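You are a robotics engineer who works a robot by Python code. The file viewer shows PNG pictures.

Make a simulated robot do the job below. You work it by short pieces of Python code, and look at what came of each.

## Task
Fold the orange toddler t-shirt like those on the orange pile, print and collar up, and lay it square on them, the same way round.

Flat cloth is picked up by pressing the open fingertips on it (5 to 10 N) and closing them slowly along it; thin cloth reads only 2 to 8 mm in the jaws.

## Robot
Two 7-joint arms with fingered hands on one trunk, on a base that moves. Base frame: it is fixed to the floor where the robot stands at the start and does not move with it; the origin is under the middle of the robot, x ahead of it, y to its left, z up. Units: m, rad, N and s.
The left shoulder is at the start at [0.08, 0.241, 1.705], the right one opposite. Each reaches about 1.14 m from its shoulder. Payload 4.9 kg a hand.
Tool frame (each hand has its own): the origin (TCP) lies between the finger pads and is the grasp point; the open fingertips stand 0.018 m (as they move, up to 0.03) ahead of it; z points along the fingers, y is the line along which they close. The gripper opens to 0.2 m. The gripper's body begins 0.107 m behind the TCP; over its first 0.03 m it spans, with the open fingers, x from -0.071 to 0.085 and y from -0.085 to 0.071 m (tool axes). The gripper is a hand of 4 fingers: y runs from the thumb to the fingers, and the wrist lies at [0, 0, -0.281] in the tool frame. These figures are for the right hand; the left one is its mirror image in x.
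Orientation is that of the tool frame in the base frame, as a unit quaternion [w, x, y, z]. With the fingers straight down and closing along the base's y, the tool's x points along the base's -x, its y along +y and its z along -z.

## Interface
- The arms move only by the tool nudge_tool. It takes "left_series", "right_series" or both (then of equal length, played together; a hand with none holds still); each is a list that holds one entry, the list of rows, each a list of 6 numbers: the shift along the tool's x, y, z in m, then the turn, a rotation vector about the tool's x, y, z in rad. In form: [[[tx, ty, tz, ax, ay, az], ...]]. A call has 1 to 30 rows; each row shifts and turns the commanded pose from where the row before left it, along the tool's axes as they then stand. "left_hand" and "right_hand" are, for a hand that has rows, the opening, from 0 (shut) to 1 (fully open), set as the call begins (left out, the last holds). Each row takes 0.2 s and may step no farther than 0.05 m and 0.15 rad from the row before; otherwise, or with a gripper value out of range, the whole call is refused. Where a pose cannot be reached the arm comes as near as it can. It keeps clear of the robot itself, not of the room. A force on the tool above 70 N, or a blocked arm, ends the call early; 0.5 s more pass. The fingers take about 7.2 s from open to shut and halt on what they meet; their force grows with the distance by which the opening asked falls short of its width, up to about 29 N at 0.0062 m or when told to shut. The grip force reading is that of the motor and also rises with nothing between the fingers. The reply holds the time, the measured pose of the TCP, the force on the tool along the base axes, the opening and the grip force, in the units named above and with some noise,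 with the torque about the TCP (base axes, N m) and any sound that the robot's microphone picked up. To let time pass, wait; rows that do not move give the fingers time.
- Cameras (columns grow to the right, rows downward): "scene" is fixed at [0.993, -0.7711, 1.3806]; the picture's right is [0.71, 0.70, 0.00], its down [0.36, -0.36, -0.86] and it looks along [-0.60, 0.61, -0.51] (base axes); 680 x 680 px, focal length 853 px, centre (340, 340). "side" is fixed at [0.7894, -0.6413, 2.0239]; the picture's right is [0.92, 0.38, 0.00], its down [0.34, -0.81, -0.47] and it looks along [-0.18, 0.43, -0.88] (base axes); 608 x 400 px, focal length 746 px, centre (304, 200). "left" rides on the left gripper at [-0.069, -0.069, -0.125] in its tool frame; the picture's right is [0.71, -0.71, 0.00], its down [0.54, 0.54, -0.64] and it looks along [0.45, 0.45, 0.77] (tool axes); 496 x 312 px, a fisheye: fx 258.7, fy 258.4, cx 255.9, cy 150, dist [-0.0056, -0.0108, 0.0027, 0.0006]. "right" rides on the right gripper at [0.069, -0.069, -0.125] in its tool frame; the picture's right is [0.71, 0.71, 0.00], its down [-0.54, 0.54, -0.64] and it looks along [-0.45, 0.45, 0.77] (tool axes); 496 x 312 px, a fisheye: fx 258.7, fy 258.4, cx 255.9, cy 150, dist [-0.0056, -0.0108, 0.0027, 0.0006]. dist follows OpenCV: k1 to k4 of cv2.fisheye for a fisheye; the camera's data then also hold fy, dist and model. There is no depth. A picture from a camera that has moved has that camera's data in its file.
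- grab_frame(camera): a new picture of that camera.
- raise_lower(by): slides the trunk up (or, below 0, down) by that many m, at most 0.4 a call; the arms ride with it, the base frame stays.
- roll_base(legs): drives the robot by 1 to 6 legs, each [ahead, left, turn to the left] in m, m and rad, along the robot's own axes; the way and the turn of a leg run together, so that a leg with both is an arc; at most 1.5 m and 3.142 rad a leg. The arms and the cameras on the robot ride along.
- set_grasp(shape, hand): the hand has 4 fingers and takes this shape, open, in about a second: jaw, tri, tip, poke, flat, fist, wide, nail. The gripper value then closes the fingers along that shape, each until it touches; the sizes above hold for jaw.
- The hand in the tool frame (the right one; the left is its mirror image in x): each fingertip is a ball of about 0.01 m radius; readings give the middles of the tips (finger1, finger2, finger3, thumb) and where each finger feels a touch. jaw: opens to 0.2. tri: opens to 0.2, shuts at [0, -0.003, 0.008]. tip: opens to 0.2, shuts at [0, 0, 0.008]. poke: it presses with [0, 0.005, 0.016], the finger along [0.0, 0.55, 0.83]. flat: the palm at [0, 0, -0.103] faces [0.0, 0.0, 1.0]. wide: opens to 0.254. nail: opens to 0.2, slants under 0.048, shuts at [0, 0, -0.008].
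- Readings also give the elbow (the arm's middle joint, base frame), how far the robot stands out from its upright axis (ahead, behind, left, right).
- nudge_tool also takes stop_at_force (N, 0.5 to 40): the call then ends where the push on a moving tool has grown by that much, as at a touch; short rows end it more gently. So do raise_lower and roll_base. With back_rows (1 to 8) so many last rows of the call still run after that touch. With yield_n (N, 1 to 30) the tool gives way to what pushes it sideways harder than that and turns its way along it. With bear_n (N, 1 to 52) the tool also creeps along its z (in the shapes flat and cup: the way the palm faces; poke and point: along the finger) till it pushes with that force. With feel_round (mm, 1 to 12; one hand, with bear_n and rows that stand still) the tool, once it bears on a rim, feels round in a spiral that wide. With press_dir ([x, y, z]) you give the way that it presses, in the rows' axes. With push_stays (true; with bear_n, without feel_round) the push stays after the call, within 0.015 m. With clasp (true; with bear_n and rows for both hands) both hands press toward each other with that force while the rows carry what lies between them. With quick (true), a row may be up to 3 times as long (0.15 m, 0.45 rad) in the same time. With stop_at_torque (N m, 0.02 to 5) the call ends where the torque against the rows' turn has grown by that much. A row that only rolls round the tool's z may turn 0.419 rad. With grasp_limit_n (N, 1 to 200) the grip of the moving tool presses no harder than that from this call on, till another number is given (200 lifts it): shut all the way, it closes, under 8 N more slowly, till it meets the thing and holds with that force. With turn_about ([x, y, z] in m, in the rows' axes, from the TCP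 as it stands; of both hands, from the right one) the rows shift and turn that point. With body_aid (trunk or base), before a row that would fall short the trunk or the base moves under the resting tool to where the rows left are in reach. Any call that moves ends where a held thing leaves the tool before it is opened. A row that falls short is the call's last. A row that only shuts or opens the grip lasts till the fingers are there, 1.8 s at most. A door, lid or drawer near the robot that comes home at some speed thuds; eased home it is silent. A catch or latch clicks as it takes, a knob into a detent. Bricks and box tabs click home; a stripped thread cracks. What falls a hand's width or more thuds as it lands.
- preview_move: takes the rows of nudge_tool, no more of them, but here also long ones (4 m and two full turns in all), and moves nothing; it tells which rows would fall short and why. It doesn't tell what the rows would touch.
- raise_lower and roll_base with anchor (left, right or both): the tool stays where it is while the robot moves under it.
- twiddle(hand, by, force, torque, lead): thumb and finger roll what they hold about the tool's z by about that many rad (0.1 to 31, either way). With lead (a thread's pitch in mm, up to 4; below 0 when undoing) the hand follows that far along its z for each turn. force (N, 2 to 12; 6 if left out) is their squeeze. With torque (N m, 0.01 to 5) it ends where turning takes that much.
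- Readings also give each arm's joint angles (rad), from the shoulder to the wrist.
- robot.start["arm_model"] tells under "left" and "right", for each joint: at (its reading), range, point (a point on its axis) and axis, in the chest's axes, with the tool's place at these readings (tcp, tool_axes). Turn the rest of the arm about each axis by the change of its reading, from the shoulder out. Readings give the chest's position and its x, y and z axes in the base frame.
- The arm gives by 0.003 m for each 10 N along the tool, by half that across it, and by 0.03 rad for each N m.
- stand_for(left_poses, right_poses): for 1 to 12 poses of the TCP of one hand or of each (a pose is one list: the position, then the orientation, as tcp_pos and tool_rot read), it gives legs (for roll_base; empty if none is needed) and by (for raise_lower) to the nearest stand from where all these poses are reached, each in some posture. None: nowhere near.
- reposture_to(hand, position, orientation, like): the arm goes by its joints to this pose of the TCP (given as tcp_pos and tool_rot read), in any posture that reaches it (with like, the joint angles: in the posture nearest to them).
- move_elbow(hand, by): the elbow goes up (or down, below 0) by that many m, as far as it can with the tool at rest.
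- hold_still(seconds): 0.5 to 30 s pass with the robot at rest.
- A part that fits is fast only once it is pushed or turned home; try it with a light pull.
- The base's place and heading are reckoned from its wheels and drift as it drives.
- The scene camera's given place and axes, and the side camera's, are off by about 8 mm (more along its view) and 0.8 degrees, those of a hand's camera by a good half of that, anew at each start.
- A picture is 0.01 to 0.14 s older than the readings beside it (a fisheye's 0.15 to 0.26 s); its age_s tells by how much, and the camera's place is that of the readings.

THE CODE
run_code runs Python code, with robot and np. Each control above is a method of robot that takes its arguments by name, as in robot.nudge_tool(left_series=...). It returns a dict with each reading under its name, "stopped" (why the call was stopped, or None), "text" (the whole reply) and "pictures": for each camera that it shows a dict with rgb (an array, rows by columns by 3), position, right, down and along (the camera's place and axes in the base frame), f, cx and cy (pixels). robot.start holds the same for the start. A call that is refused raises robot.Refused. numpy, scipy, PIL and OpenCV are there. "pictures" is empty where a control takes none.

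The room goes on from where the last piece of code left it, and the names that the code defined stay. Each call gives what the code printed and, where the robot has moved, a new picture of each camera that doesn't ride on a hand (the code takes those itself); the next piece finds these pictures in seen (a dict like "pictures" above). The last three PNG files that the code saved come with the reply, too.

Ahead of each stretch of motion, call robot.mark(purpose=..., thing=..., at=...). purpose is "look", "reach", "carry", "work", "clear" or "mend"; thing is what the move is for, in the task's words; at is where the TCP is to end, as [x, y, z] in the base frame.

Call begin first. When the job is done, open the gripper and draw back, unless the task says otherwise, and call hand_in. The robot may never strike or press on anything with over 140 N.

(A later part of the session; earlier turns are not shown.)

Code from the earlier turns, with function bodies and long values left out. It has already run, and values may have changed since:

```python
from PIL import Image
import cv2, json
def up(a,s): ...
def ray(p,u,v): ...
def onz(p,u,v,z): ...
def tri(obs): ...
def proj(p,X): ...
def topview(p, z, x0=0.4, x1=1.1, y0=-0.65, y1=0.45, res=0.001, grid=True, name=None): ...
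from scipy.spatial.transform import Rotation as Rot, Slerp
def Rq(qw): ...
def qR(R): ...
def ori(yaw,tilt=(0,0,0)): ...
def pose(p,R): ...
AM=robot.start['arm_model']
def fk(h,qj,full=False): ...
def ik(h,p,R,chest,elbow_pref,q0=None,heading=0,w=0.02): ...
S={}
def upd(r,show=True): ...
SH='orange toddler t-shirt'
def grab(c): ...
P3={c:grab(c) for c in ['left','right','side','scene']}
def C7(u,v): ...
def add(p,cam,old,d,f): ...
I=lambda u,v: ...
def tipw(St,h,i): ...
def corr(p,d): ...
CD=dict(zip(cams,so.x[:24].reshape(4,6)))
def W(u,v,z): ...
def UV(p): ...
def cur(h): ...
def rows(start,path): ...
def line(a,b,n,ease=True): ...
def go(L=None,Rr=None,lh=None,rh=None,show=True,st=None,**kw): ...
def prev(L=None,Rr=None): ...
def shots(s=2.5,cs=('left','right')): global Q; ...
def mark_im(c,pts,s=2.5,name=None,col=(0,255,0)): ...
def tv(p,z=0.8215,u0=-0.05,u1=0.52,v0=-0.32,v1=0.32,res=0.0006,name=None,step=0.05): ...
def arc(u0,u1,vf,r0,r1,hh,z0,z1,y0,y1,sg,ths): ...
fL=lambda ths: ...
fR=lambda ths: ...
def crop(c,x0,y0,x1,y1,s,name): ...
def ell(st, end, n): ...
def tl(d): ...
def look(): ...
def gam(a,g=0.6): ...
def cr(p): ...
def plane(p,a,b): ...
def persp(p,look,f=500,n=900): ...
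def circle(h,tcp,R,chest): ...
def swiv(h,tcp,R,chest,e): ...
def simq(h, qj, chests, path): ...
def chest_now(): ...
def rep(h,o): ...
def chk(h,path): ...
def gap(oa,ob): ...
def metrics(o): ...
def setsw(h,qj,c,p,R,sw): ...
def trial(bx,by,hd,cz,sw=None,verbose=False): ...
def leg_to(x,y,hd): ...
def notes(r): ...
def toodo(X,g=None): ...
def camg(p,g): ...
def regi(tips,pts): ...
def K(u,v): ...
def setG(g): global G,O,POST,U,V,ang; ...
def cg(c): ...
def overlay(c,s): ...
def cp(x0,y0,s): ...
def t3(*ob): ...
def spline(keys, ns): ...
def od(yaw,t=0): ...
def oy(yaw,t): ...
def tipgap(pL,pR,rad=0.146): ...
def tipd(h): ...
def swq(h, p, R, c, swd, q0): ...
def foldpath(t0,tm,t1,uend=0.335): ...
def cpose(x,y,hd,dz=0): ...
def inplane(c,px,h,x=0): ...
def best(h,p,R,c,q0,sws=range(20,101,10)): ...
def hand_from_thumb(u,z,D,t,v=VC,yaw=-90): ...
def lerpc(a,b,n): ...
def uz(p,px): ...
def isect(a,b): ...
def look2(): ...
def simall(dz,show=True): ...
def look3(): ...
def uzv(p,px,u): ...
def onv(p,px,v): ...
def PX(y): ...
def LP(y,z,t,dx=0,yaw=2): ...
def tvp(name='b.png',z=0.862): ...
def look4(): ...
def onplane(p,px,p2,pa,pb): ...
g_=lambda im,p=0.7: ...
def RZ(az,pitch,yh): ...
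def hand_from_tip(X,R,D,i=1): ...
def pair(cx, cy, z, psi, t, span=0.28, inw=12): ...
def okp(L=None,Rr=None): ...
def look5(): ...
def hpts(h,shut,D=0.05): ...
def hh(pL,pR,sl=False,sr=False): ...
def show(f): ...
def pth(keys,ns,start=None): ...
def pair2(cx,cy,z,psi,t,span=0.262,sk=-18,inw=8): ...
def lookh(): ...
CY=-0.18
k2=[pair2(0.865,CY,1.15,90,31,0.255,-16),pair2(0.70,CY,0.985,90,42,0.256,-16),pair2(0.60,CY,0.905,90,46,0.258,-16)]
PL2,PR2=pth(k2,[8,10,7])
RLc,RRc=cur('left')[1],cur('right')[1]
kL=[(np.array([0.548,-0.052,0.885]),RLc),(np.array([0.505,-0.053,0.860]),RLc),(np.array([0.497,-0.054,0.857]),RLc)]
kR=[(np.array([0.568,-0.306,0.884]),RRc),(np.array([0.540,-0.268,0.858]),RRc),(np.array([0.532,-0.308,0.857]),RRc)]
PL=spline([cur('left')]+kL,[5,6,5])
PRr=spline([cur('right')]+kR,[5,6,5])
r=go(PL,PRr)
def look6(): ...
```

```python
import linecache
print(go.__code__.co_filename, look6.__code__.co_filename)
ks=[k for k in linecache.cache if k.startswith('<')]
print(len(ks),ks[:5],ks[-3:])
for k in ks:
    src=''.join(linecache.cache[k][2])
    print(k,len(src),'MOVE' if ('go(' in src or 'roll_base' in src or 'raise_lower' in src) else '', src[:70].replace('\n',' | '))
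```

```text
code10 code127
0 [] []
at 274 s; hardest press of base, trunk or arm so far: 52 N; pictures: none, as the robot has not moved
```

```python
def release_path(h,D1,n,dthumb,R1=None,i=3):
    # keeps the tip i on a given line while the fingers open (0.028 m/s -> 0.0056 a row)
    X=tipw(S,h,i);R=cur(h)[1];D0=tipd(h);out=[]
    sl=Slerp([0,1],Rot.concatenate([R,R1 or R]))
    for k in range(1,n+1):
        t=k/n;D=min(D0+0.0056*k,D1);e=max(0,(t-0.25)/0.75);e=e*e*(2-e) if e<1 else 1
        out.append(hand_from_tip(X+np.array(dthumb)*e,sl(e),D,i))
    return out
pL=release_path('left',0.058,8,[-0.03,0,-0.004]);pR=release_path('right',0.058,8,[-0.048,0,-0.006])
eL=(np.array([0.56,0.02,1.02]),oy(-125,22));eR=(np.array([0.47,-0.25,0.99]),oy(-80,22))
pL+=spline([pL[-1],(pL[-1][0]+[-0.008,0.005,0.05],oy(-110,42)),eL],[3,7]);pR+=spline([pR[-1],(pR[-1][0]+[-0.015,0,0.045],oy(-100,42)),eR],[3,7])
chk('left',pL);chk('right',pR);print(hh(pL,pR))
for h,P in(('left',pL),('right',pR)):
    A=hpts(h,False,0.058);print(h,[round(((p+R.apply(A[:,:3]))[:,2]-A[:,3]).min(),3) for p,R in P[5:10]])
```

```text
left end q [ 0.92  0.98 -2.15  2.42  0.39 -1.72  1.61] elbow [0.72  0.414 1.258] post 0.651 min y 0.288 min z 1.152 |j6| 1.94 j4 1.89..2.42 j1 0.53..0.92 j3 2.36 j7 2.13 err 0.000
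right end q [ 1.01  1.46 -2.26  2.2   0.76 -0.8   0.7 ] elbow [ 0.07  -0.477  1.452] post 0.331 min y -0.477 min z 1.227 |j6| 0.80 j4 1.80..2.20 j1 1.01..1.45 j3 2.35 j7 0.84 err 0.000
[0.013, 0.013, 0.014, 0.015, 0.017, 0.02, 0.022, 0.025, 0.026, 0.03, 0.029, 0.027, 0.023, 0.013, 0.003, -0.008, -0.001, 0.019]
left [np.float64(0.827), np.float64(0.829), np.float64(0.829), np.float64(0.847), np.float64(0.864)]
right [np.float64(0.825), np.float64(0.826), np.float64(0.825), np.float64(0.841), np.float64(0.857)]
at 274 s; hardest press of base, trunk or arm so far: 52 N; pictures: none, as the robot has not moved
```

```python
pL=release_path('left',0.058,8,[-0.03,0.008,-0.004]);pR=release_path('right',0.058,8,[-0.048,0,-0.005])
eL=(np.array([0.68,0.07,1.02]),oy(-135,14));eR=(np.array([0.47,-0.24,0.98]),oy(-68,20))
pL+=spline([pL[-1],(pL[-1][0]+[-0.005,0.05,0.055],oy(-108,41)),eL],[4,9]);pR+=spline([pR[-1],(pR[-1][0]+[-0.015,0,0.045],oy(-104,43)),eR],[4,9])
chk('left',pL);chk('right',pR);print(hh(pL,pR))
assert min(hh(pL,pR))>0.008
okp(pL,pR)
robot.mark(purpose='clear',thing=SH,at=eR[0].tolist())
r=go(pL,pR,0.19,0.19);notes(r);look6()
```

```text
left end q [ 1.05  1.36 -2.13  2.31  0.79 -1.26  1.32] elbow [0.778 0.488 1.413] post 0.671 min y 0.297 min z 1.155 |j6| 1.98 j4 1.89..2.42 j1 0.56..1.05 j3 2.38 j7 2.13 err 0.000
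right end q [ 0.9   1.55 -2.32  2.15  0.87 -0.66  0.53] elbow [ 0.117 -0.48   1.49 ] post 0.309 min y -0.480 min z 1.227 |j6| 0.72 j4 1.80..2.15 j1 0.90..1.47 j3 2.35 j7 0.85 err 0.000
[0.013, 0.013, 0.014, 0.016, 0.019, 0.023, 0.027, 0.03, 0.038, 0.045, 0.05, 0.053, 0.057, 0.055, 0.048, 0.043, 0.047, 0.063, 0.088, 0.121, 0.158]
t 279.1 stopped None
  left [0.6803, 0.0704, 1.0188] yaw -135.0 z [ 0.17 -0.18 -0.97] F [-0.3, -0.1, 0.8] w 0.0387 g 0.1 elb [0.778, 0.489, 1.416] q [1.056, 1.374, -2.138, 2.328, 0.771, -1.248, 1.333]
  right [0.4699, -0.2394, 0.9784] yaw -68.0 z [ 0.32  0.12 -0.94] F [-0.5, 0.7, 2.3] w 0.0378 g 0.2 elb [0.113, -0.482, 1.486] q [0.908, 1.545, -2.316, 2.173, 0.845, -0.684, 0.546]
['hardest press of base, trunk or arm so far: 52 N']
at 279 s; hardest press of base, trunk or arm so far: 52 N; pictures: scene, side, a.png, b.png, c.png
```

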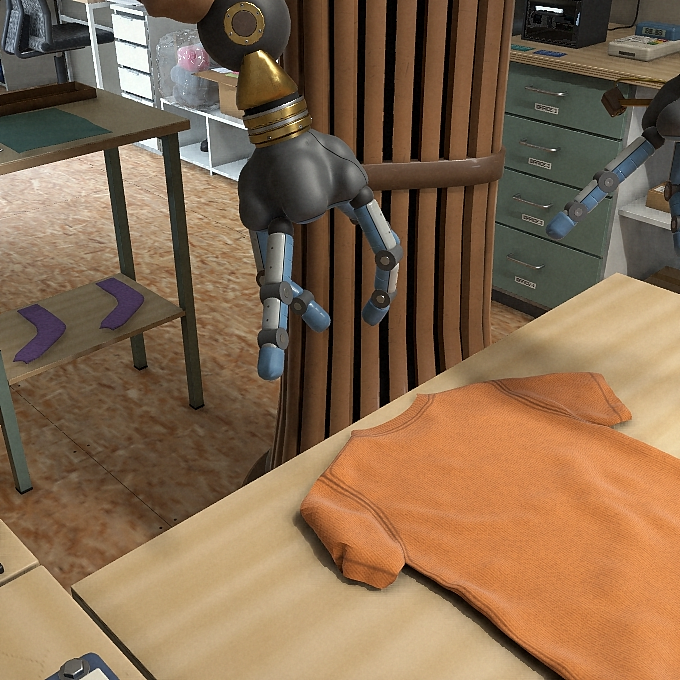

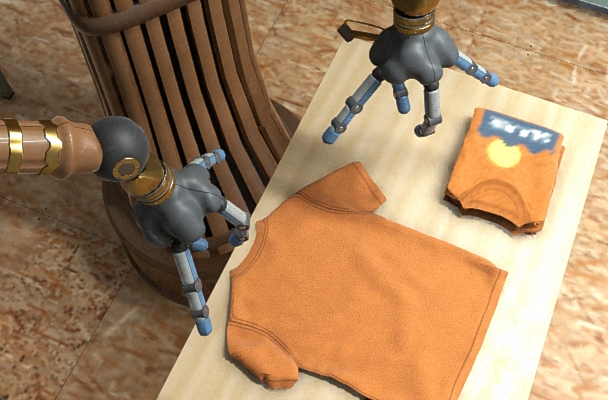

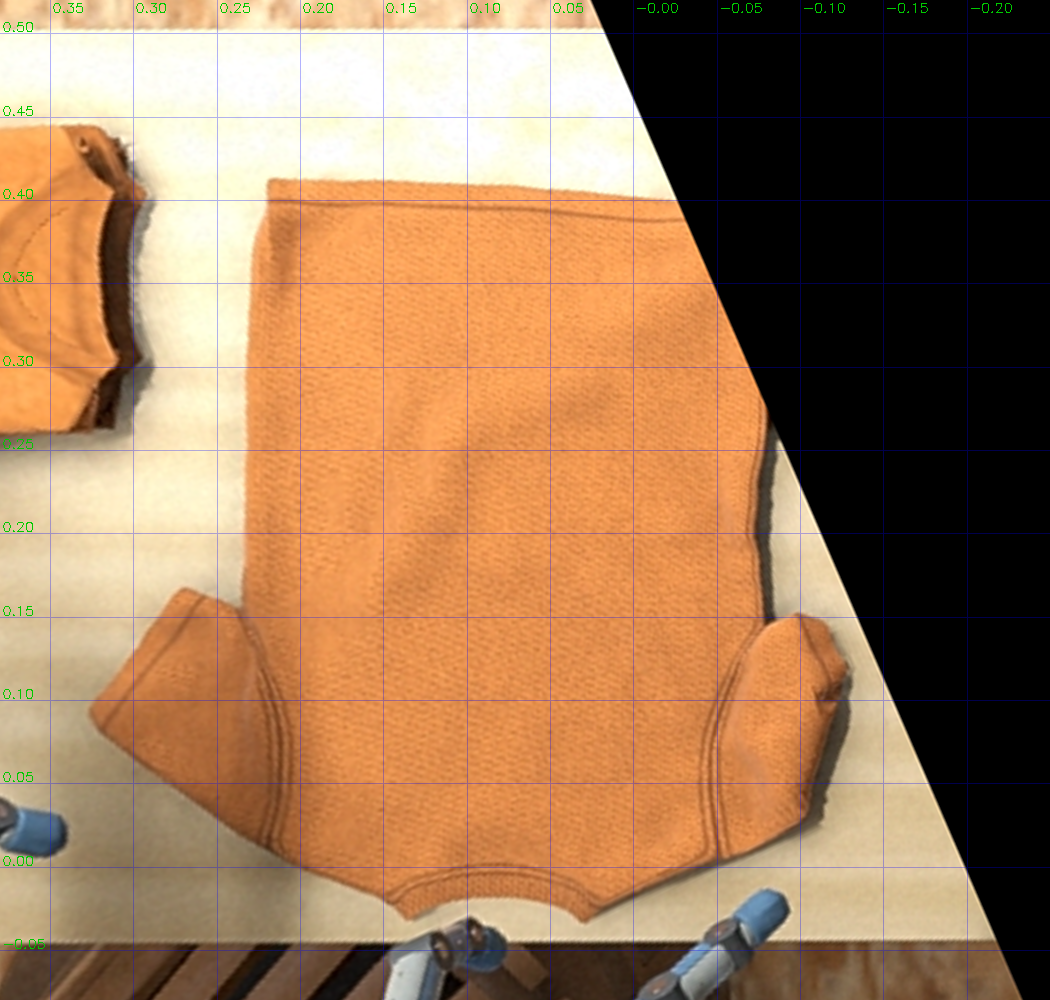

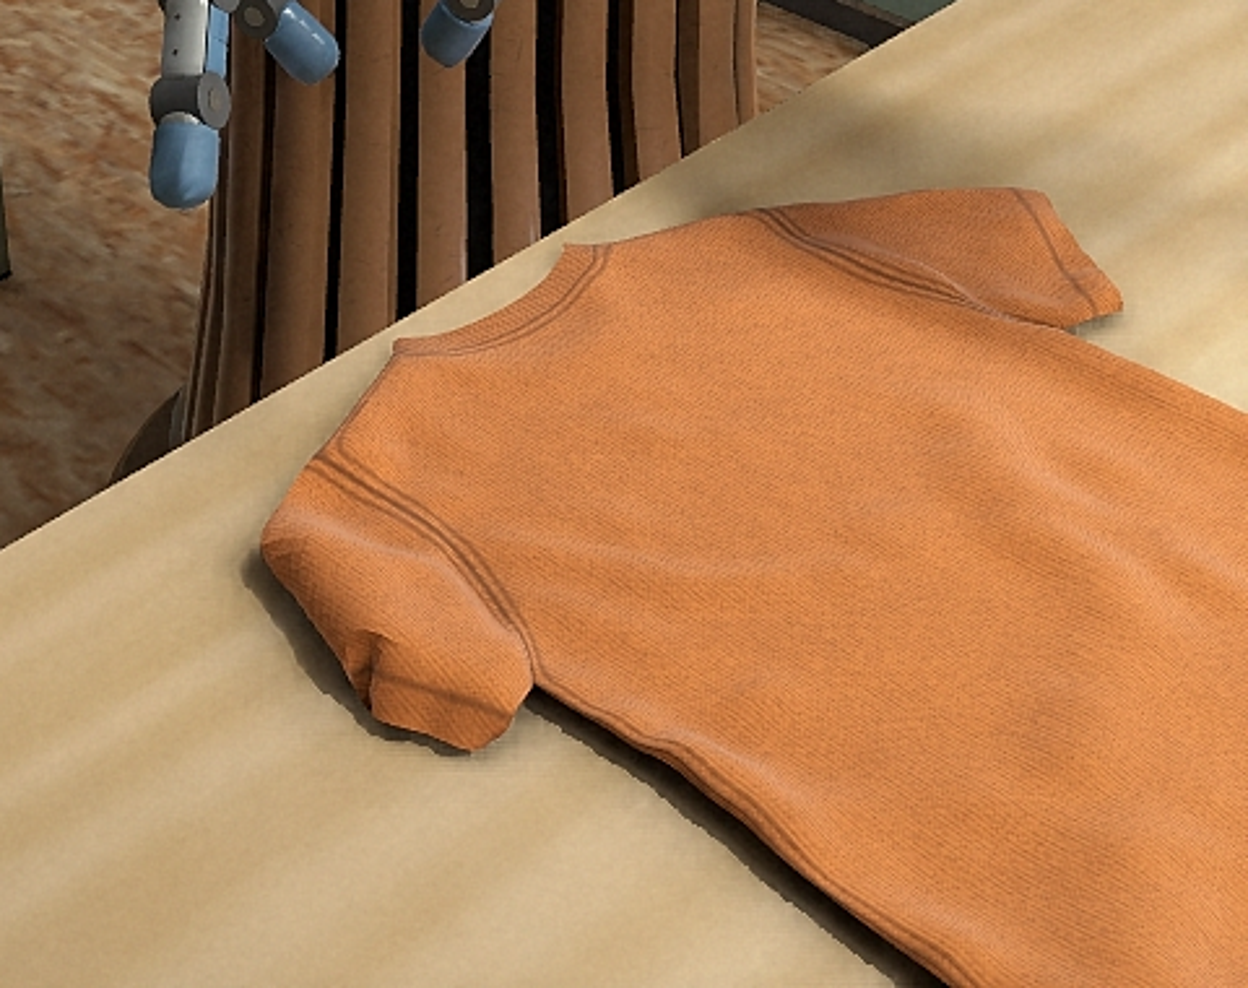

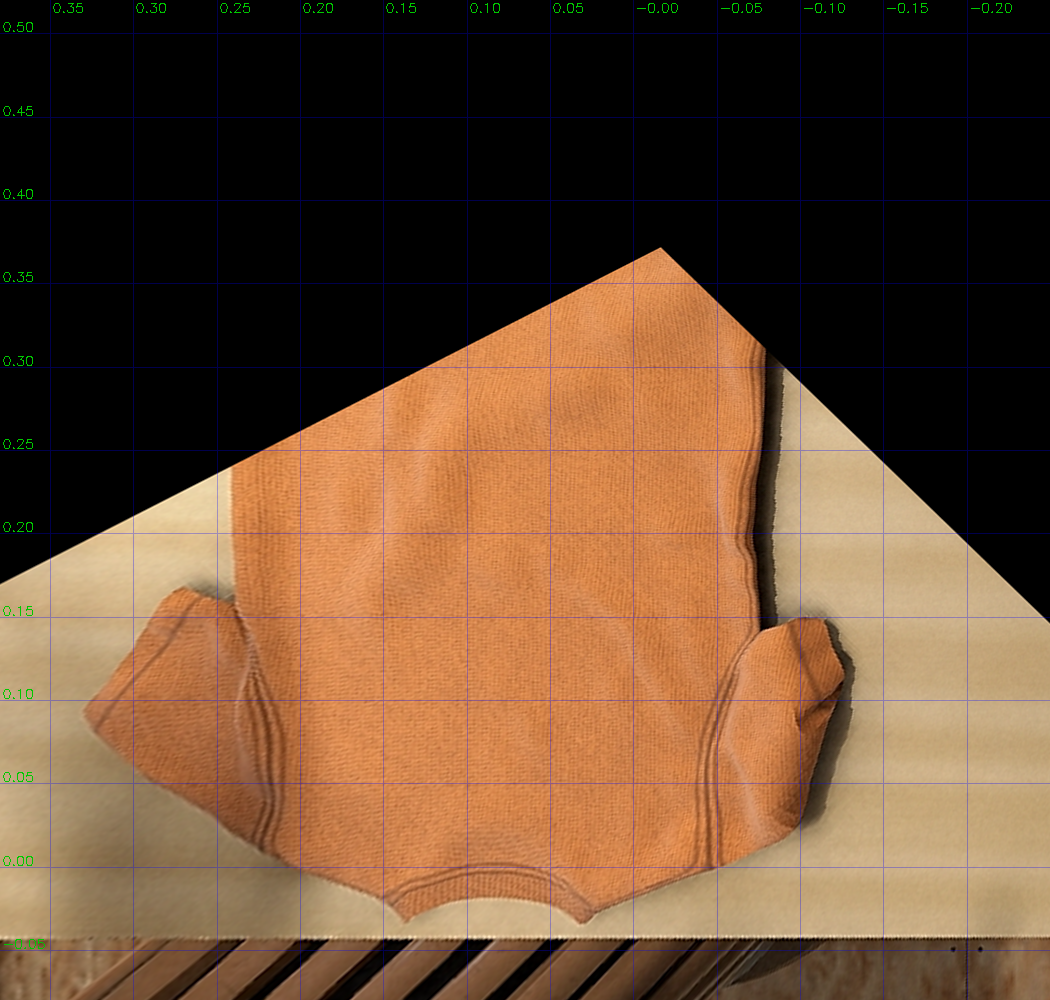

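```python
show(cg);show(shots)
print(P3.keys())
p=corr(P3['side'],CD['side'])
tv(p,u0=-0.08,u1=0.52,v0=-0.32,v1=0.31,name='a.png')
tv(Q['left'],u0=-0.08,u1=0.52,v0=-0.25,v1=0.38,name='b.png')
tv(Q['right'],u0=-0.08,u1=0.52,v0=-0.25,v1=0.38,name='c.png')
```

```text
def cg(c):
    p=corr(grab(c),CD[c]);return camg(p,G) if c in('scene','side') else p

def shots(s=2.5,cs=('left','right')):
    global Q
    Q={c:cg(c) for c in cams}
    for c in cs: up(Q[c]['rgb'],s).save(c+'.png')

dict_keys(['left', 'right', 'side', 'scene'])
at 279 s; hardest press of base, trunk or arm so far: 52 N; pictures: a.png, b.png, c.png
```

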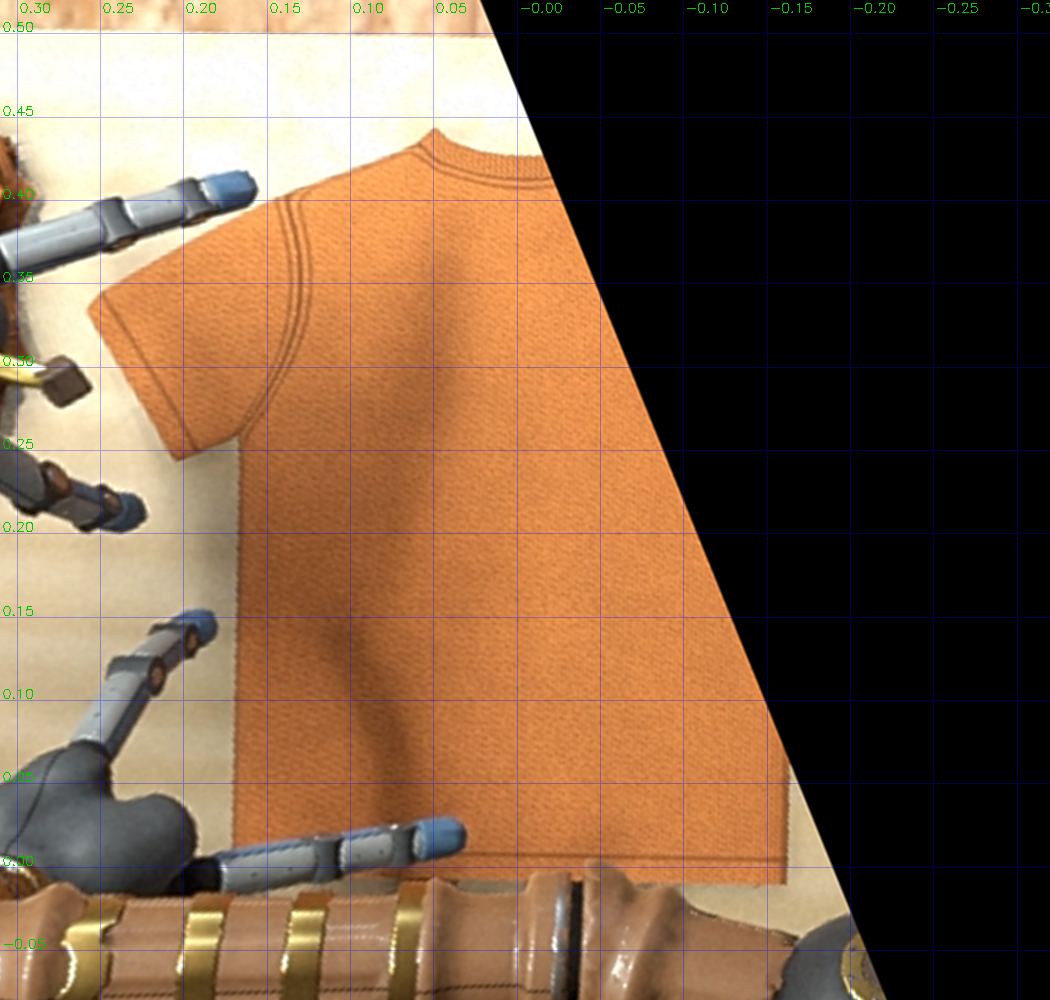

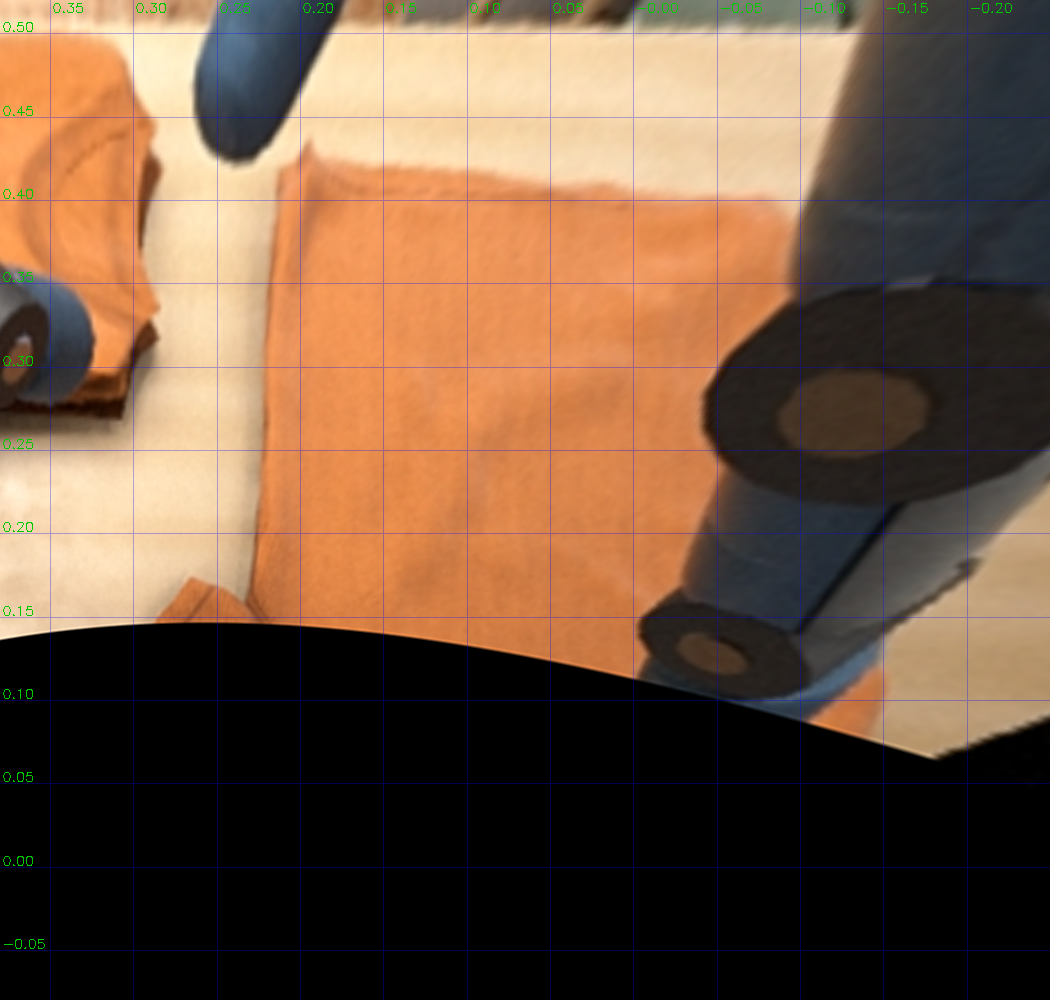

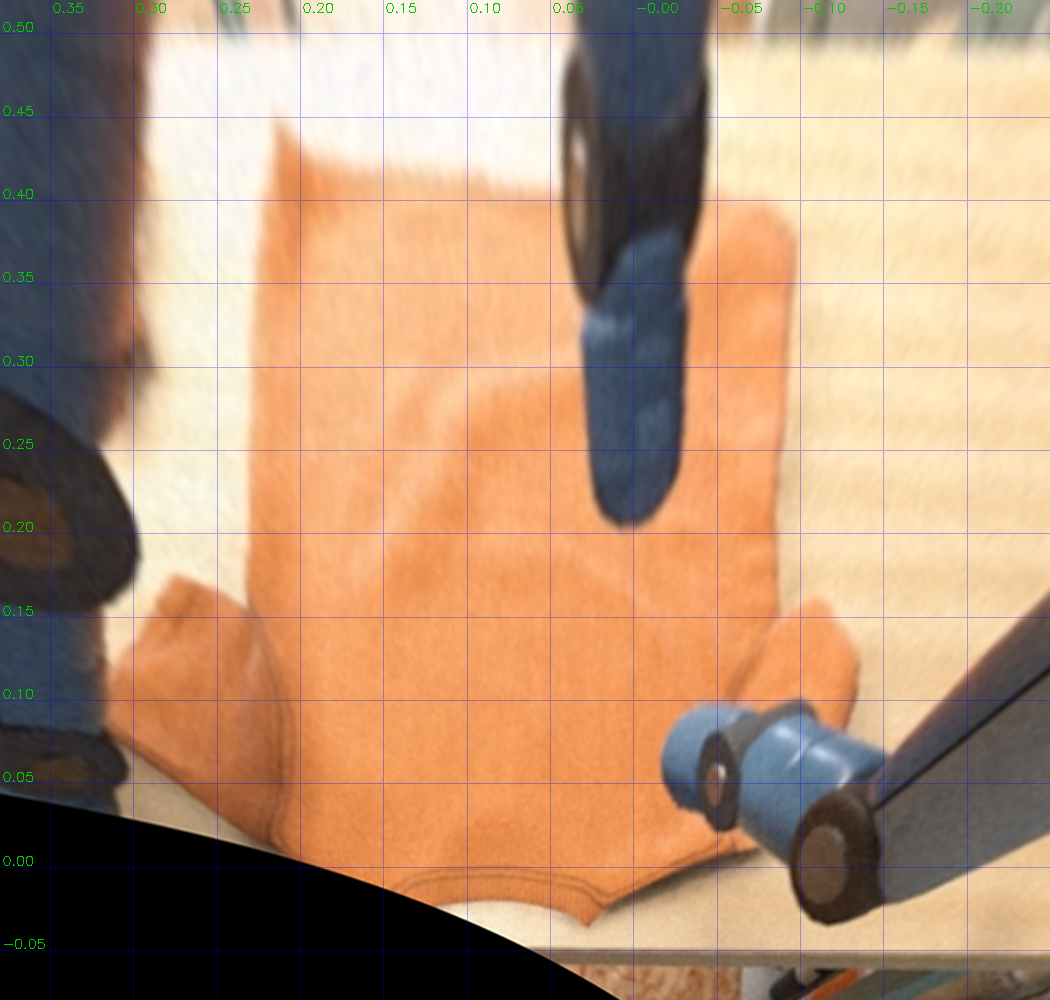

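```python
for c,nm in(('left','a.png'),('right','b.png'),('side','c.png')):
    px=proj(Q[c],np.array([W(0.36,0.19,0.825)]))[0];print(c,px,Q[c]['position'])
    x0=int(max(0,px[0]-70));y0=int(max(0,px[1]-55))
    up(g_(Q[c]['rgb'][y0:y0+110,x0:x0+140],1.3),8).save(nm);print(x0,y0)
```

```text
left [202.62194613 123.39962694] [0.56069625 0.08633464 1.12182038]
132 68
right [369.12645777 145.28488096] [ 0.33556337 -0.21059952  1.08150427]
299 90
side [473.87629584 274.42315751] [ 0.79932719 -0.63476519  2.02672893]
403 219
at 279 s; hardest press of base, trunk or arm so far: 52 N; pictures: a.png, b.png, c.png
```

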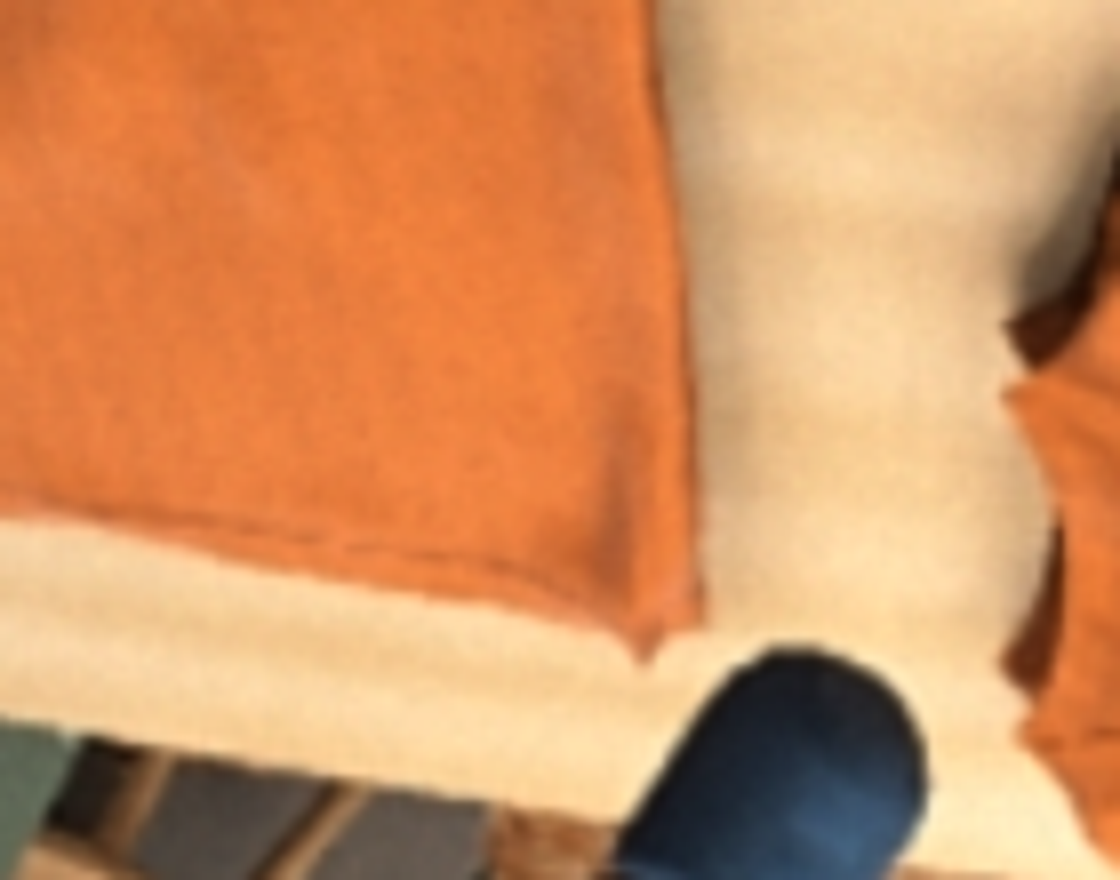

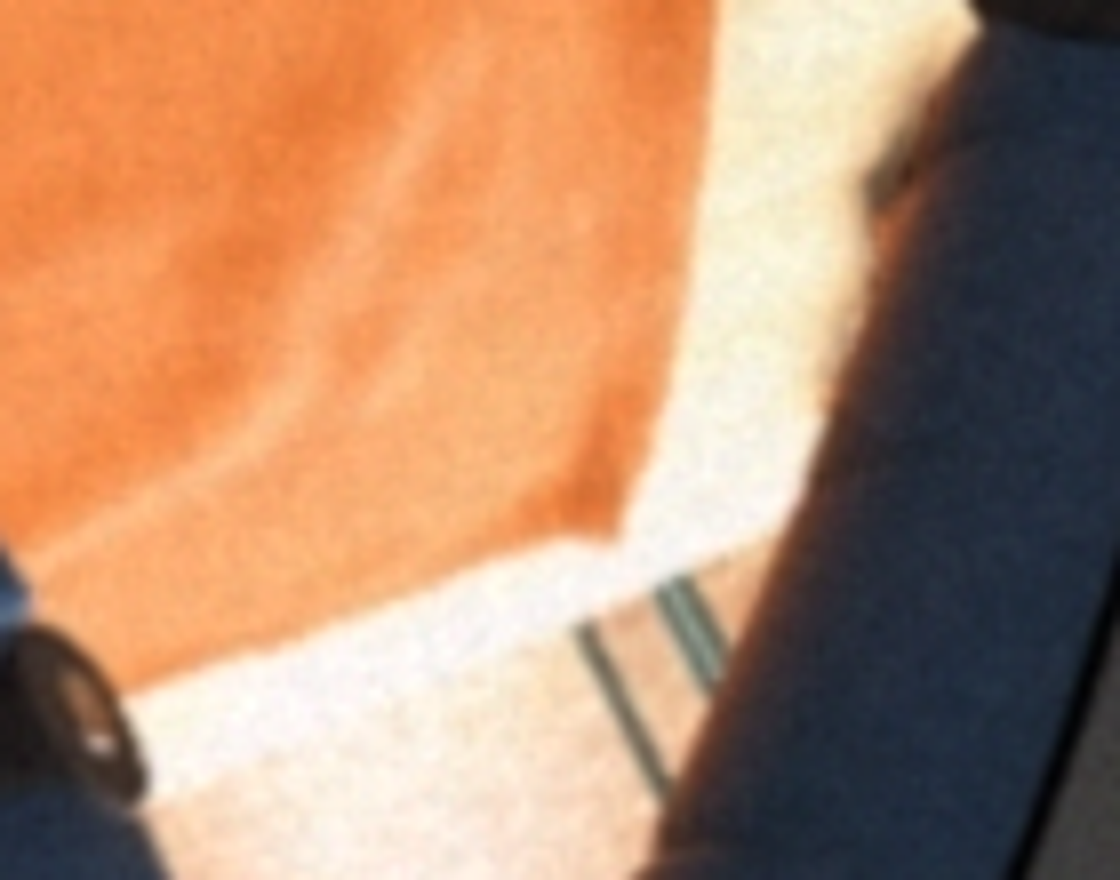

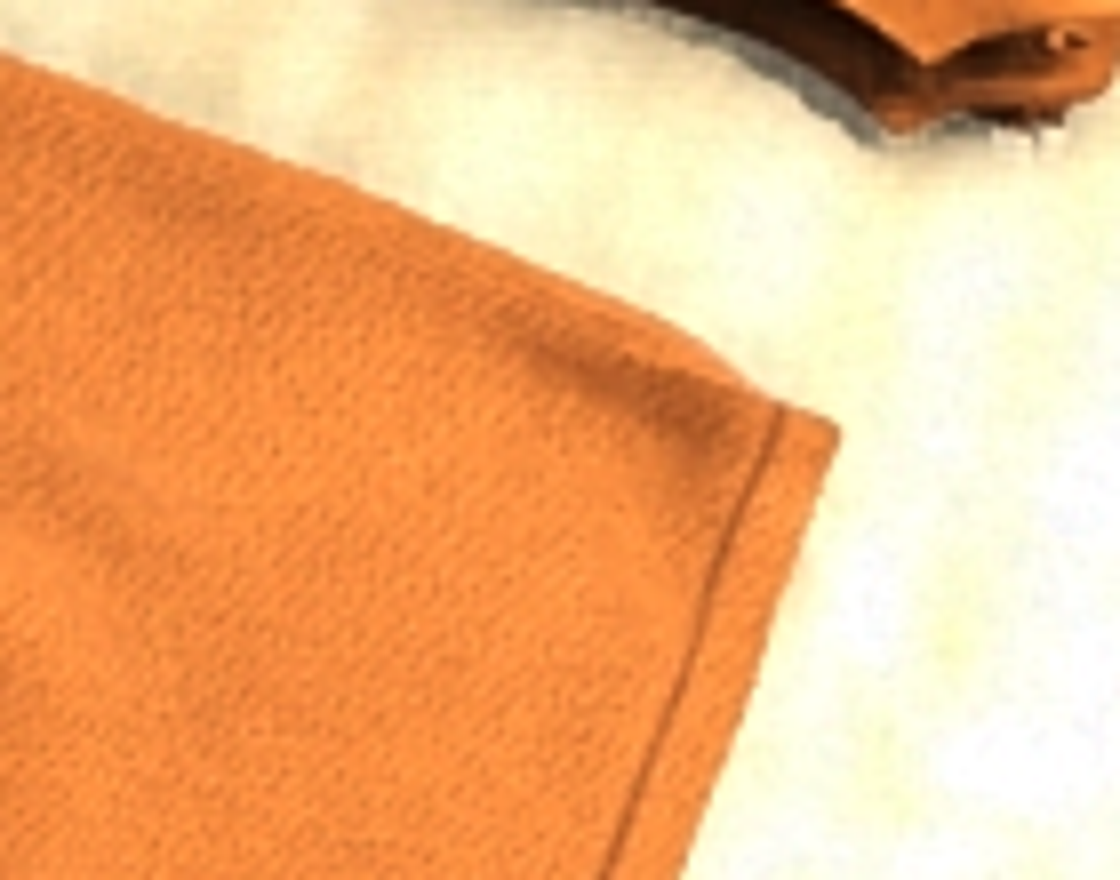

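```python
bx,by,bh=S['robot x, y, heading'];c0=chest_now();print(bx,by,np.degrees(bh),c0)
off=Rot.from_euler('z',-bh).apply(c0[0]-[bx,by,0])
def chest_at(x,y,hd,dz=0): return (np.array([x,y,dz])+Rot.from_euler('z',hd,degrees=True).apply(off),hd)
def seqs():
    sL=[(W(0.365,0.216,0.90),oy(-180,0)),(W(0.365,0.216,0.84),oy(-180,0)),(W(0.362,0.15,0.875),oy(-180,-20)),(W(0.36,0.095,0.852),oy(-180,-40)),(W(0.36,0.05,0.90),oy(-180,-10)),(W(0.355,-0.09,0.84),oy(-180,0)),(W(0.358,-0.02,0.875),oy(-180,20)),(W(0.36,0.03,0.852),oy(-180,40)),(W(0.36,0.06,0.90),oy(-130,0)),(W(0.37,0.06,0.84),oy(-90,0))]
    sR=[(W(0.10,0.272,0.90),oy(0,0)),(W(0.10,0.272,0.84),oy(0,0)),(W(0.095,0.16,0.915),oy(0,20)),(W(0.09,0.057,0.856),oy(0,42)),(W(0.09,0.0,0.86),oy(0,0)),(W(0.08,-0.10,0.84),oy(0,0)),(W(0.085,-0.01,0.915),oy(0,-20)),(W(0.09,0.09,0.86),oy(0,-42)),(W(0.09,0.14,0.86),oy(0,0)),(W(0.0,0.07,0.90),oy(-60,0))]
    return sL,sR
sL,sR=seqs()
for x,y,hd,dz in [(0.16,0.1,-40,0),(0.17,0.05,-40,0),(0.17,0.05,-40,-0.06),(0.18,0.1,-50,-0.06),(0.18,0.05,-50,0),(0.18,0.05,-50,-0.06),(0.18,0.0,-40,0),(0.18,0.0,-30,0)]:
    c=chest_at(x,y,hd,dz);print('--',x,y,hd,dz)
    for h,sq in(('left',sL),('right',sR)):
        o=simq(h,S[h+'_joint angles'],lerpc(c0,c,12),[cur(h)]*12);q=o[-1][0]
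        P=spline([cur(h)]+sq,[10]+[6]*(len(sq)-1))
        o2=simq(h,q,c,P);rep(h,o+o2)
```

```text
0.1569 0.2047 -37.01307356545118 (array([0.1616, 0.2012, 1.5253]), -37.06586020547005)
-- 0.16 0.1 -40 0
left end q [ 0.54  1.23 -2.1   1.14  1.45 -0.97  1.42] elbow [0.783 0.134 1.358] post 0.511 min y -0.051 min z 1.302 |j6| 1.55 j4 0.28..2.47 j1 -0.05..1.36 j3 2.38 j7 1.42 err 0.016
right end q [ 0.28  1.39 -2.28  1.94  1.08 -1.    0.64] elbow [ 0.336 -0.479  1.419] post 0.174 min y -0.564 min z 1.289 |j6| 1.39 j4 1.27..2.26 j1 -0.46..0.91 j3 2.46 j7 1.72 err 0.000
-- 0.17 0.05 -40 0
left end q [ 0.65  1.26 -2.16  1.3   1.39 -0.94  1.49] elbow [0.806 0.132 1.369] post 0.511 min y -0.065 min z 1.340 |j6| 1.47 j4 0.64..2.52 j1 0.11..1.47 j3 2.49 j7 1.49 err 0.020
right end q [ 0.25  1.3  -2.23  1.97  1.02 -1.11  0.72] elbow [ 0.352 -0.511  1.385] post 0.129 min y -0.601 min z 1.280 |j6| 1.46 j4 1.37..2.31 j1 -0.51..0.91 j3 2.41 j7 1.60 err 0.000
-- 0.17 0.05 -40 -0.06
left end q [ 0.74  1.29 -2.04  1.43  1.33 -1.08  1.52] elbow [0.814 0.164 1.323] post 0.511 min y -0.043 min z 1.323 |j6| 1.51 j4 0.90..2.61 j1 0.21..1.51 j3 2.38 j7 1.52 err 0.000
right end q [ 0.26  1.4  -2.18  2.07  1.1  -1.14  0.75] elbow [ 0.358 -0.523  1.37 ] post 0.120 min y -0.612 min z 1.255 |j6| 1.51 j4 1.51..2.41 j1 -0.48..0.91 j3 2.36 j7 1.49 err 0.000
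-- 0.18 0.1 -50 -0.06
left end q [ 0.94  1.18 -1.94  1.48  1.19 -1.2   1.56] elbow [0.829 0.185 1.283] post 0.511 min y -0.043 min z 1.283 |j6| 1.49 j4 0.96..2.66 j1 0.36..1.61 j3 2.43 j7 1.56 err 0.000
right end q [ 0.15  1.48 -2.21  1.99  1.19 -1.04  0.58] elbow [ 0.31  -0.475  1.404] post 0.188 min y -0.554 min z 1.259 |j6| 1.43 j4 1.34..2.29 j1 -0.57..0.91 j3 2.42 j7 1.66 err 0.000
-- 0.18 0.05 -50 0
left end q [ 1.    1.18 -2.08  1.46  1.18 -1.06  1.54] elbow [0.825 0.158 1.335] post 0.511 min y -0.092 min z 1.335 |j6| 1.32 j4 0.96..2.58 j1 0.34..1.71 j3 2.69 j7 1.54 err 0.000
right end q [ 0.08  1.31 -2.2   1.89  1.07 -1.09  0.63] elbow [ 0.323 -0.493  1.39 ] post 0.164 min y -0.582 min z 1.275 |j6| 1.45 j4 1.25..2.24 j1 -0.67..0.91 j3 2.37 j7 1.66 err 0.000
-- 0.18 0.05 -50 -0.06
left end q [ 1.04  1.24 -2.03  1.59  1.2  -1.15  1.57] elbow [0.836 0.177 1.303] post 0.511 min y -0.069 min z 1.303 |j6| 1.39 j4 1.14..2.69 j1 0.42..1.75 j3 2.55 j7 1.57 err 0.000
right end q [ 0.09  1.41 -2.15  2.    1.15 -1.12  0.65] elbow [ 0.327 -0.505  1.374] post 0.153 min y -0.593 min z 1.248 |j6| 1.50 j4 1.41..2.34 j1 -0.63..0.91 j3 2.35 j7 1.55 err 0.000
-- 0.18 0.0 -40 0
left end q [ 0.88  1.09 -1.97  1.43  1.11 -1.16  1.44] elbow [0.788 0.169 1.304] post 0.511 min y -0.087 min z 1.304 |j6| 1.35 j4 0.93..2.55 j1 0.21..1.59 j3 2.62 j7 1.44 err 0.000
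right end q [ 0.21  1.21 -2.18  1.98  0.96 -1.21  0.77] elbow [ 0.367 -0.538  1.347] post 0.088 min y -0.632 min z 1.270 |j6| 1.54 j4 1.33..2.35 j1 -0.57..0.91 j3 2.36 j7 1.48 err 0.000
-- 0.18 0.0 -30 0
left end q [ 0.55  1.19 -2.04  1.28  1.29 -1.04  1.42] elbow [0.78  0.145 1.341] post 0.511 min y -0.068 min z 1.331 |j6| 1.47 j4 0.63..2.49 j1 -0.03..1.36 j3 2.45 j7 1.42 err 0.000
right end q [ 0.41  1.18 -2.22  2.07  0.89 -1.25  0.86] elbow [ 0.398 -0.553  1.336] post 0.050 min y -0.645 min z 1.282 |j6| 1.56 j4 1.43..2.43 j1 -0.40..0.94 j3 2.42 j7 1.42 err 0.000
at 279 s; hardest press of base, trunk or arm so far: 52 N; pictures: none, as the robot has not moved
```

```python
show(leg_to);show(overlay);print(np.array(AM['left']['range']).round(2).tolist())
c=chest_at(0.18,0.125,-50,0)
for h in('left','right'): rep(h,simq(h,S[h+'_joint angles'],lerpc(c0,c,12),[cur(h)]*12))
print(leg_to(0.18,0.125,-50))
robot.mark(purpose='reach',thing=SH,at=W(0.10,0.272,0.86).tolist())
r=upd(robot.roll_base(legs=[leg_to(0.18,0.125,-50)],anchor='both'));notes(r)
r=upd(robot.raise_lower(by=-0.06));notes(r);print(S['robot x, y, heading'],chest_now())
shots(cs=())
overlay('scene',1.8);overlay('side',2)
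```

```text
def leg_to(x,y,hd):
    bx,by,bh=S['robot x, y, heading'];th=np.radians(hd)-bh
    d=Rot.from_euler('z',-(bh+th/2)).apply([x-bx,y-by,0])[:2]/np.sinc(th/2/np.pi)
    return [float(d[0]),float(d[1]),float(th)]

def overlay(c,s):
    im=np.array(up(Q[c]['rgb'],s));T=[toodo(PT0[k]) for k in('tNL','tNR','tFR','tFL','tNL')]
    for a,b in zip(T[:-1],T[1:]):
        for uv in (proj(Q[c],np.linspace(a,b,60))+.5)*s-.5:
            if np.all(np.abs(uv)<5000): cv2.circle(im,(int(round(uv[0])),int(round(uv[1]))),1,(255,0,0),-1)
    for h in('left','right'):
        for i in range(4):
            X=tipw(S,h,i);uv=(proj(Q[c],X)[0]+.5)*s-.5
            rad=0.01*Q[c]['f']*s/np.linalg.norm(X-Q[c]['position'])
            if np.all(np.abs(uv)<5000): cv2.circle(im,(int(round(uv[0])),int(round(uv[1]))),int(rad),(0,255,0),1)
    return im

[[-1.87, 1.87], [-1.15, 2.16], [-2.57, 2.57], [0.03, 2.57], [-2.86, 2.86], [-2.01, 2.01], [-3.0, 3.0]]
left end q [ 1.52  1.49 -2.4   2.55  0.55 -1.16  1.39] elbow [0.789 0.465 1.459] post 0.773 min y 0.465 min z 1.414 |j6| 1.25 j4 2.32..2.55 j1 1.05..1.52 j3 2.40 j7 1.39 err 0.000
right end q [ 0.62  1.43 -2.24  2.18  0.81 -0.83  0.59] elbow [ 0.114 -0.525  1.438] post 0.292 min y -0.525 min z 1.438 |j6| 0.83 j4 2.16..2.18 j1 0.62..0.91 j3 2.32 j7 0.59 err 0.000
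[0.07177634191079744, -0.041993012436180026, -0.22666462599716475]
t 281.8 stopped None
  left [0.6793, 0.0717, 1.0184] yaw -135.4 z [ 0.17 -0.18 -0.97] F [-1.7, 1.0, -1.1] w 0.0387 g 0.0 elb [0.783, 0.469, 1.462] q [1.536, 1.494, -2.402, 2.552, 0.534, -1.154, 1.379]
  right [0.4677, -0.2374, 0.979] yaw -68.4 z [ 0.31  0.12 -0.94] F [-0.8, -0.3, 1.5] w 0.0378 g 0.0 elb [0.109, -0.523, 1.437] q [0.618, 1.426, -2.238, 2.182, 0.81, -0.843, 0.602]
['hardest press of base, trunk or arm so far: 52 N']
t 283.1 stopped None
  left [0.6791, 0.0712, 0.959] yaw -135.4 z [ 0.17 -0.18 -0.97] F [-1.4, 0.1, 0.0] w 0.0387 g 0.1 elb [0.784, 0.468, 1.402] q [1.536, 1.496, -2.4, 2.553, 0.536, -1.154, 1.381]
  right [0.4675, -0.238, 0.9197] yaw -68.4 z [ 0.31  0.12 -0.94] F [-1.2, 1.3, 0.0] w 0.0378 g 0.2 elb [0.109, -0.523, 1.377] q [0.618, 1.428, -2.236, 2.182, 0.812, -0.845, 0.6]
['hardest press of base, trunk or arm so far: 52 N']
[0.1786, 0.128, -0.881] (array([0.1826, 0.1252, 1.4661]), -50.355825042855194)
at 283 s; hardest press of base, trunk or arm so far: 52 N; pictures: scene, side
```

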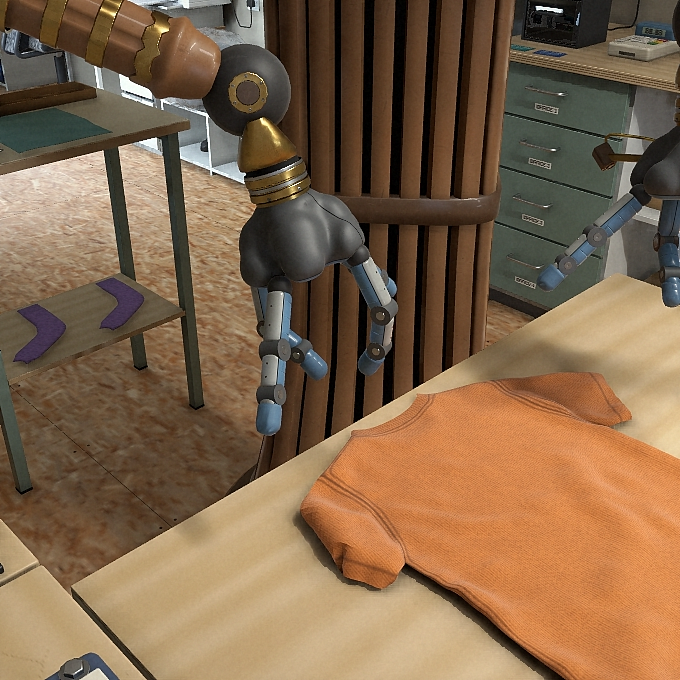

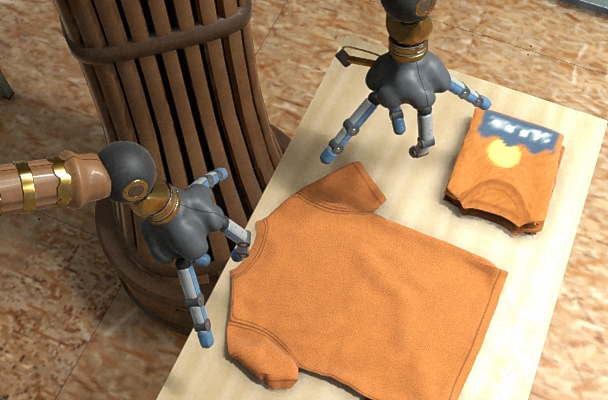

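```python
aL=(W(0.365,0.216,0.868),oy(-180,0));aR=(W(0.102,0.272,0.866),oy(0,0))
pL=spline([cur('left'),(W(0.33,0.235,0.925),oy(-170,3)),aL],[11,7]);pR=spline([cur('right'),(W(0.06,0.20,0.915),oy(-14,4)),aR],[12,6])
oL=chk('left',pL);oR=chk('right',pR);print(hh(pL,pR),gap(oL,oR))
assert min(hh(pL,pR))>0.015
okp(pL,pR)
r=go(pL,pR,0.15,0.19);notes(r)
shots(cs=())
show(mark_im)
def tipsview(z=0.8215,s=2.2):
    ims=[]
    for h in ['left','right']:
        im=np.array(up(g_(Q[h]['rgb'],1.0),s))
        for i in (1,3):
            X=tipw(S,h,i);uv=(proj(Q[h],np.r_[X[:2],z])[0]+.5)*s-.5
            cv2.circle(im,(int(uv[0]),int(uv[1])),4,(0,255,0),1)
        ims.append(im)
    Image.fromarray(np.vstack(ims)).save('c.png')
Image.fromarray(overlay('scene',1.8)).save('a.png');Image.fromarray(overlay('side',2.2)).save('b.png');tipsview()
```

```text
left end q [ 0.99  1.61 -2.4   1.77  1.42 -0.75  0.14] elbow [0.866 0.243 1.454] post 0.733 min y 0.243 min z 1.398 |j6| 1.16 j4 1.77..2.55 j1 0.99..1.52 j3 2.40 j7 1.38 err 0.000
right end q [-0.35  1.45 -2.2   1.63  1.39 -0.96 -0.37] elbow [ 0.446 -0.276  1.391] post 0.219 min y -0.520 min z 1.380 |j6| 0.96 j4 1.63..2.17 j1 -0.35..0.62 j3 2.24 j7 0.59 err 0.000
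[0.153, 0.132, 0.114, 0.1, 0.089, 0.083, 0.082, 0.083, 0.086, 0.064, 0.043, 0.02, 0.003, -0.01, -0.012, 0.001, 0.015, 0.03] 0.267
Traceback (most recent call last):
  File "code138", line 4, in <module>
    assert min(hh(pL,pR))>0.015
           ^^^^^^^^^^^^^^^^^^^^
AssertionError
at 283 s; hardest press of base, trunk or arm so far: 52 N; pictures: none, as the robot has not moved
```

```python
aL=(W(0.385,0.214,0.868),oy(-180,0));aR=(W(0.094,0.274,0.866),oy(0,0))
pL=spline([cur('left'),(W(0.375,0.225,0.915),oy(-176,2)),aL],[12,6]);pR=spline([cur('right'),(W(0.03,0.215,0.915),oy(-12,4)),aR],[12,6])
oL=chk('left',pL);oR=chk('right',pR);print(hh(pL,pR),gap(oL,oR))
assert min(hh(pL,pR))>0.015
okp(pL,pR)
r=go(pL,pR,0.15,0.19);notes(r)
shots(cs=())
def tipsview(z=0.8215,s=2.2):
    ims=[]
    for h in ['left','right']:
        im=np.array(up(g_(Q[h]['rgb'],1.0),s))
        for i in (1,3):
            X=tipw(S,h,i);uv=(proj(Q[h],np.r_[X[:2],z])[0]+.5)*s-.5
            cv2.circle(im,(int(uv[0]),int(uv[1])),4,(0,255,0),1)
        ims.append(im)
    Image.fromarray(np.vstack(ims)).save('c.png')
Image.fromarray(overlay('scene',1.8)).save('a.png');Image.fromarray(overlay('side',2.2)).save('b.png');tipsview()
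```

```text
left end q [ 0.98  1.61 -2.4   1.72  1.47 -0.75  0.07] elbow [0.866 0.24  1.454] post 0.743 min y 0.240 min z 1.398 |j6| 1.16 j4 1.72..2.55 j1 0.98..1.52 j3 2.40 j7 1.38 err 0.000
right end q [-0.35  1.45 -2.2   1.65  1.37 -0.96 -0.35] elbow [ 0.445 -0.278  1.391] post 0.220 min y -0.520 min z 1.380 |j6| 0.96 j4 1.65..2.18 j1 -0.35..0.62 j3 2.24 j7 0.59 err 0.000
[0.155, 0.139, 0.129, 0.126, 0.128, 0.134, 0.137, 0.115, 0.093, 0.074, 0.056, 0.039, 0.026, 0.016, 0.012, 0.015, 0.023, 0.034] 0.292
Traceback (most recent call last):
  File "code139", line 4, in <module>
    assert min(hh(pL,pR))>0.015
           ^^^^^^^^^^^^^^^^^^^^
AssertionError
at 283 s; hardest press of base, trunk or arm so far: 52 N; pictures: none, as the robot has not moved
```

```python
pL=spline([cur('left'),(W(0.38,0.22,0.915),oy(-178,2)),aL],[12,6]);pR=spline([cur('right'),(W(0.03,0.245,0.912),oy(-7,3)),aR],[13,5])
print(hh(pL,pR))
assert min(hh(pL,pR))>0.015
okp(pL,pR)
r=go(pL,pR,0.15,0.19);notes(r)
shots(cs=())
def tipsview(z=0.8215,s=2.2):
    ims=[]
    for h in ['left','right']:
        im=np.array(up(g_(Q[h]['rgb'],1.0),s))
        for i in (1,3):
            X=tipw(S,h,i);uv=(proj(Q[h],np.r_[X[:2],z])[0]+.5)*s-.5
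            cv2.circle(im,(int(uv[0]),int(uv[1])),4,(0,255,0),1)
        ims.append(im)
    Image.fromarray(np.vstack(ims)).save('c.png')
Image.fromarray(overlay('scene',1.8)).save('a.png');Image.fromarray(overlay('side',2.2)).save('b.png');tipsview()
```

```text
[0.151, 0.134, 0.125, 0.126, 0.133, 0.144, 0.121, 0.101, 0.084, 0.068, 0.055, 0.044, 0.036, 0.032, 0.029, 0.027, 0.029, 0.034]
t 287.8 stopped None
  left [0.8874, -0.0404, 0.8691] yaw -179.8 z [ 0. -0. -1.] F [0.1, 1.3, 0.5] w 0.0314 g 0.0 elb [0.856, 0.285, 1.412] q [1.1, 1.506, -2.253, 1.74, 1.349, -0.911, 0.052]
  right [0.5964, 0.0214, 0.8659] yaw -0.3 z [ 0.  0. -1.] F [-0.2, -0.2, 0.1] w 0.0378 g 0.0 elb [0.44, -0.283, 1.386] q [-0.344, 1.443, -2.185, 1.662, 1.347, -0.977, -0.326]
['hardest press of base, trunk or arm so far: 52 N']
at 288 s; hardest press of base, trunk or arm so far: 52 N; pictures: scene, side, a.png, b.png, c.png
```

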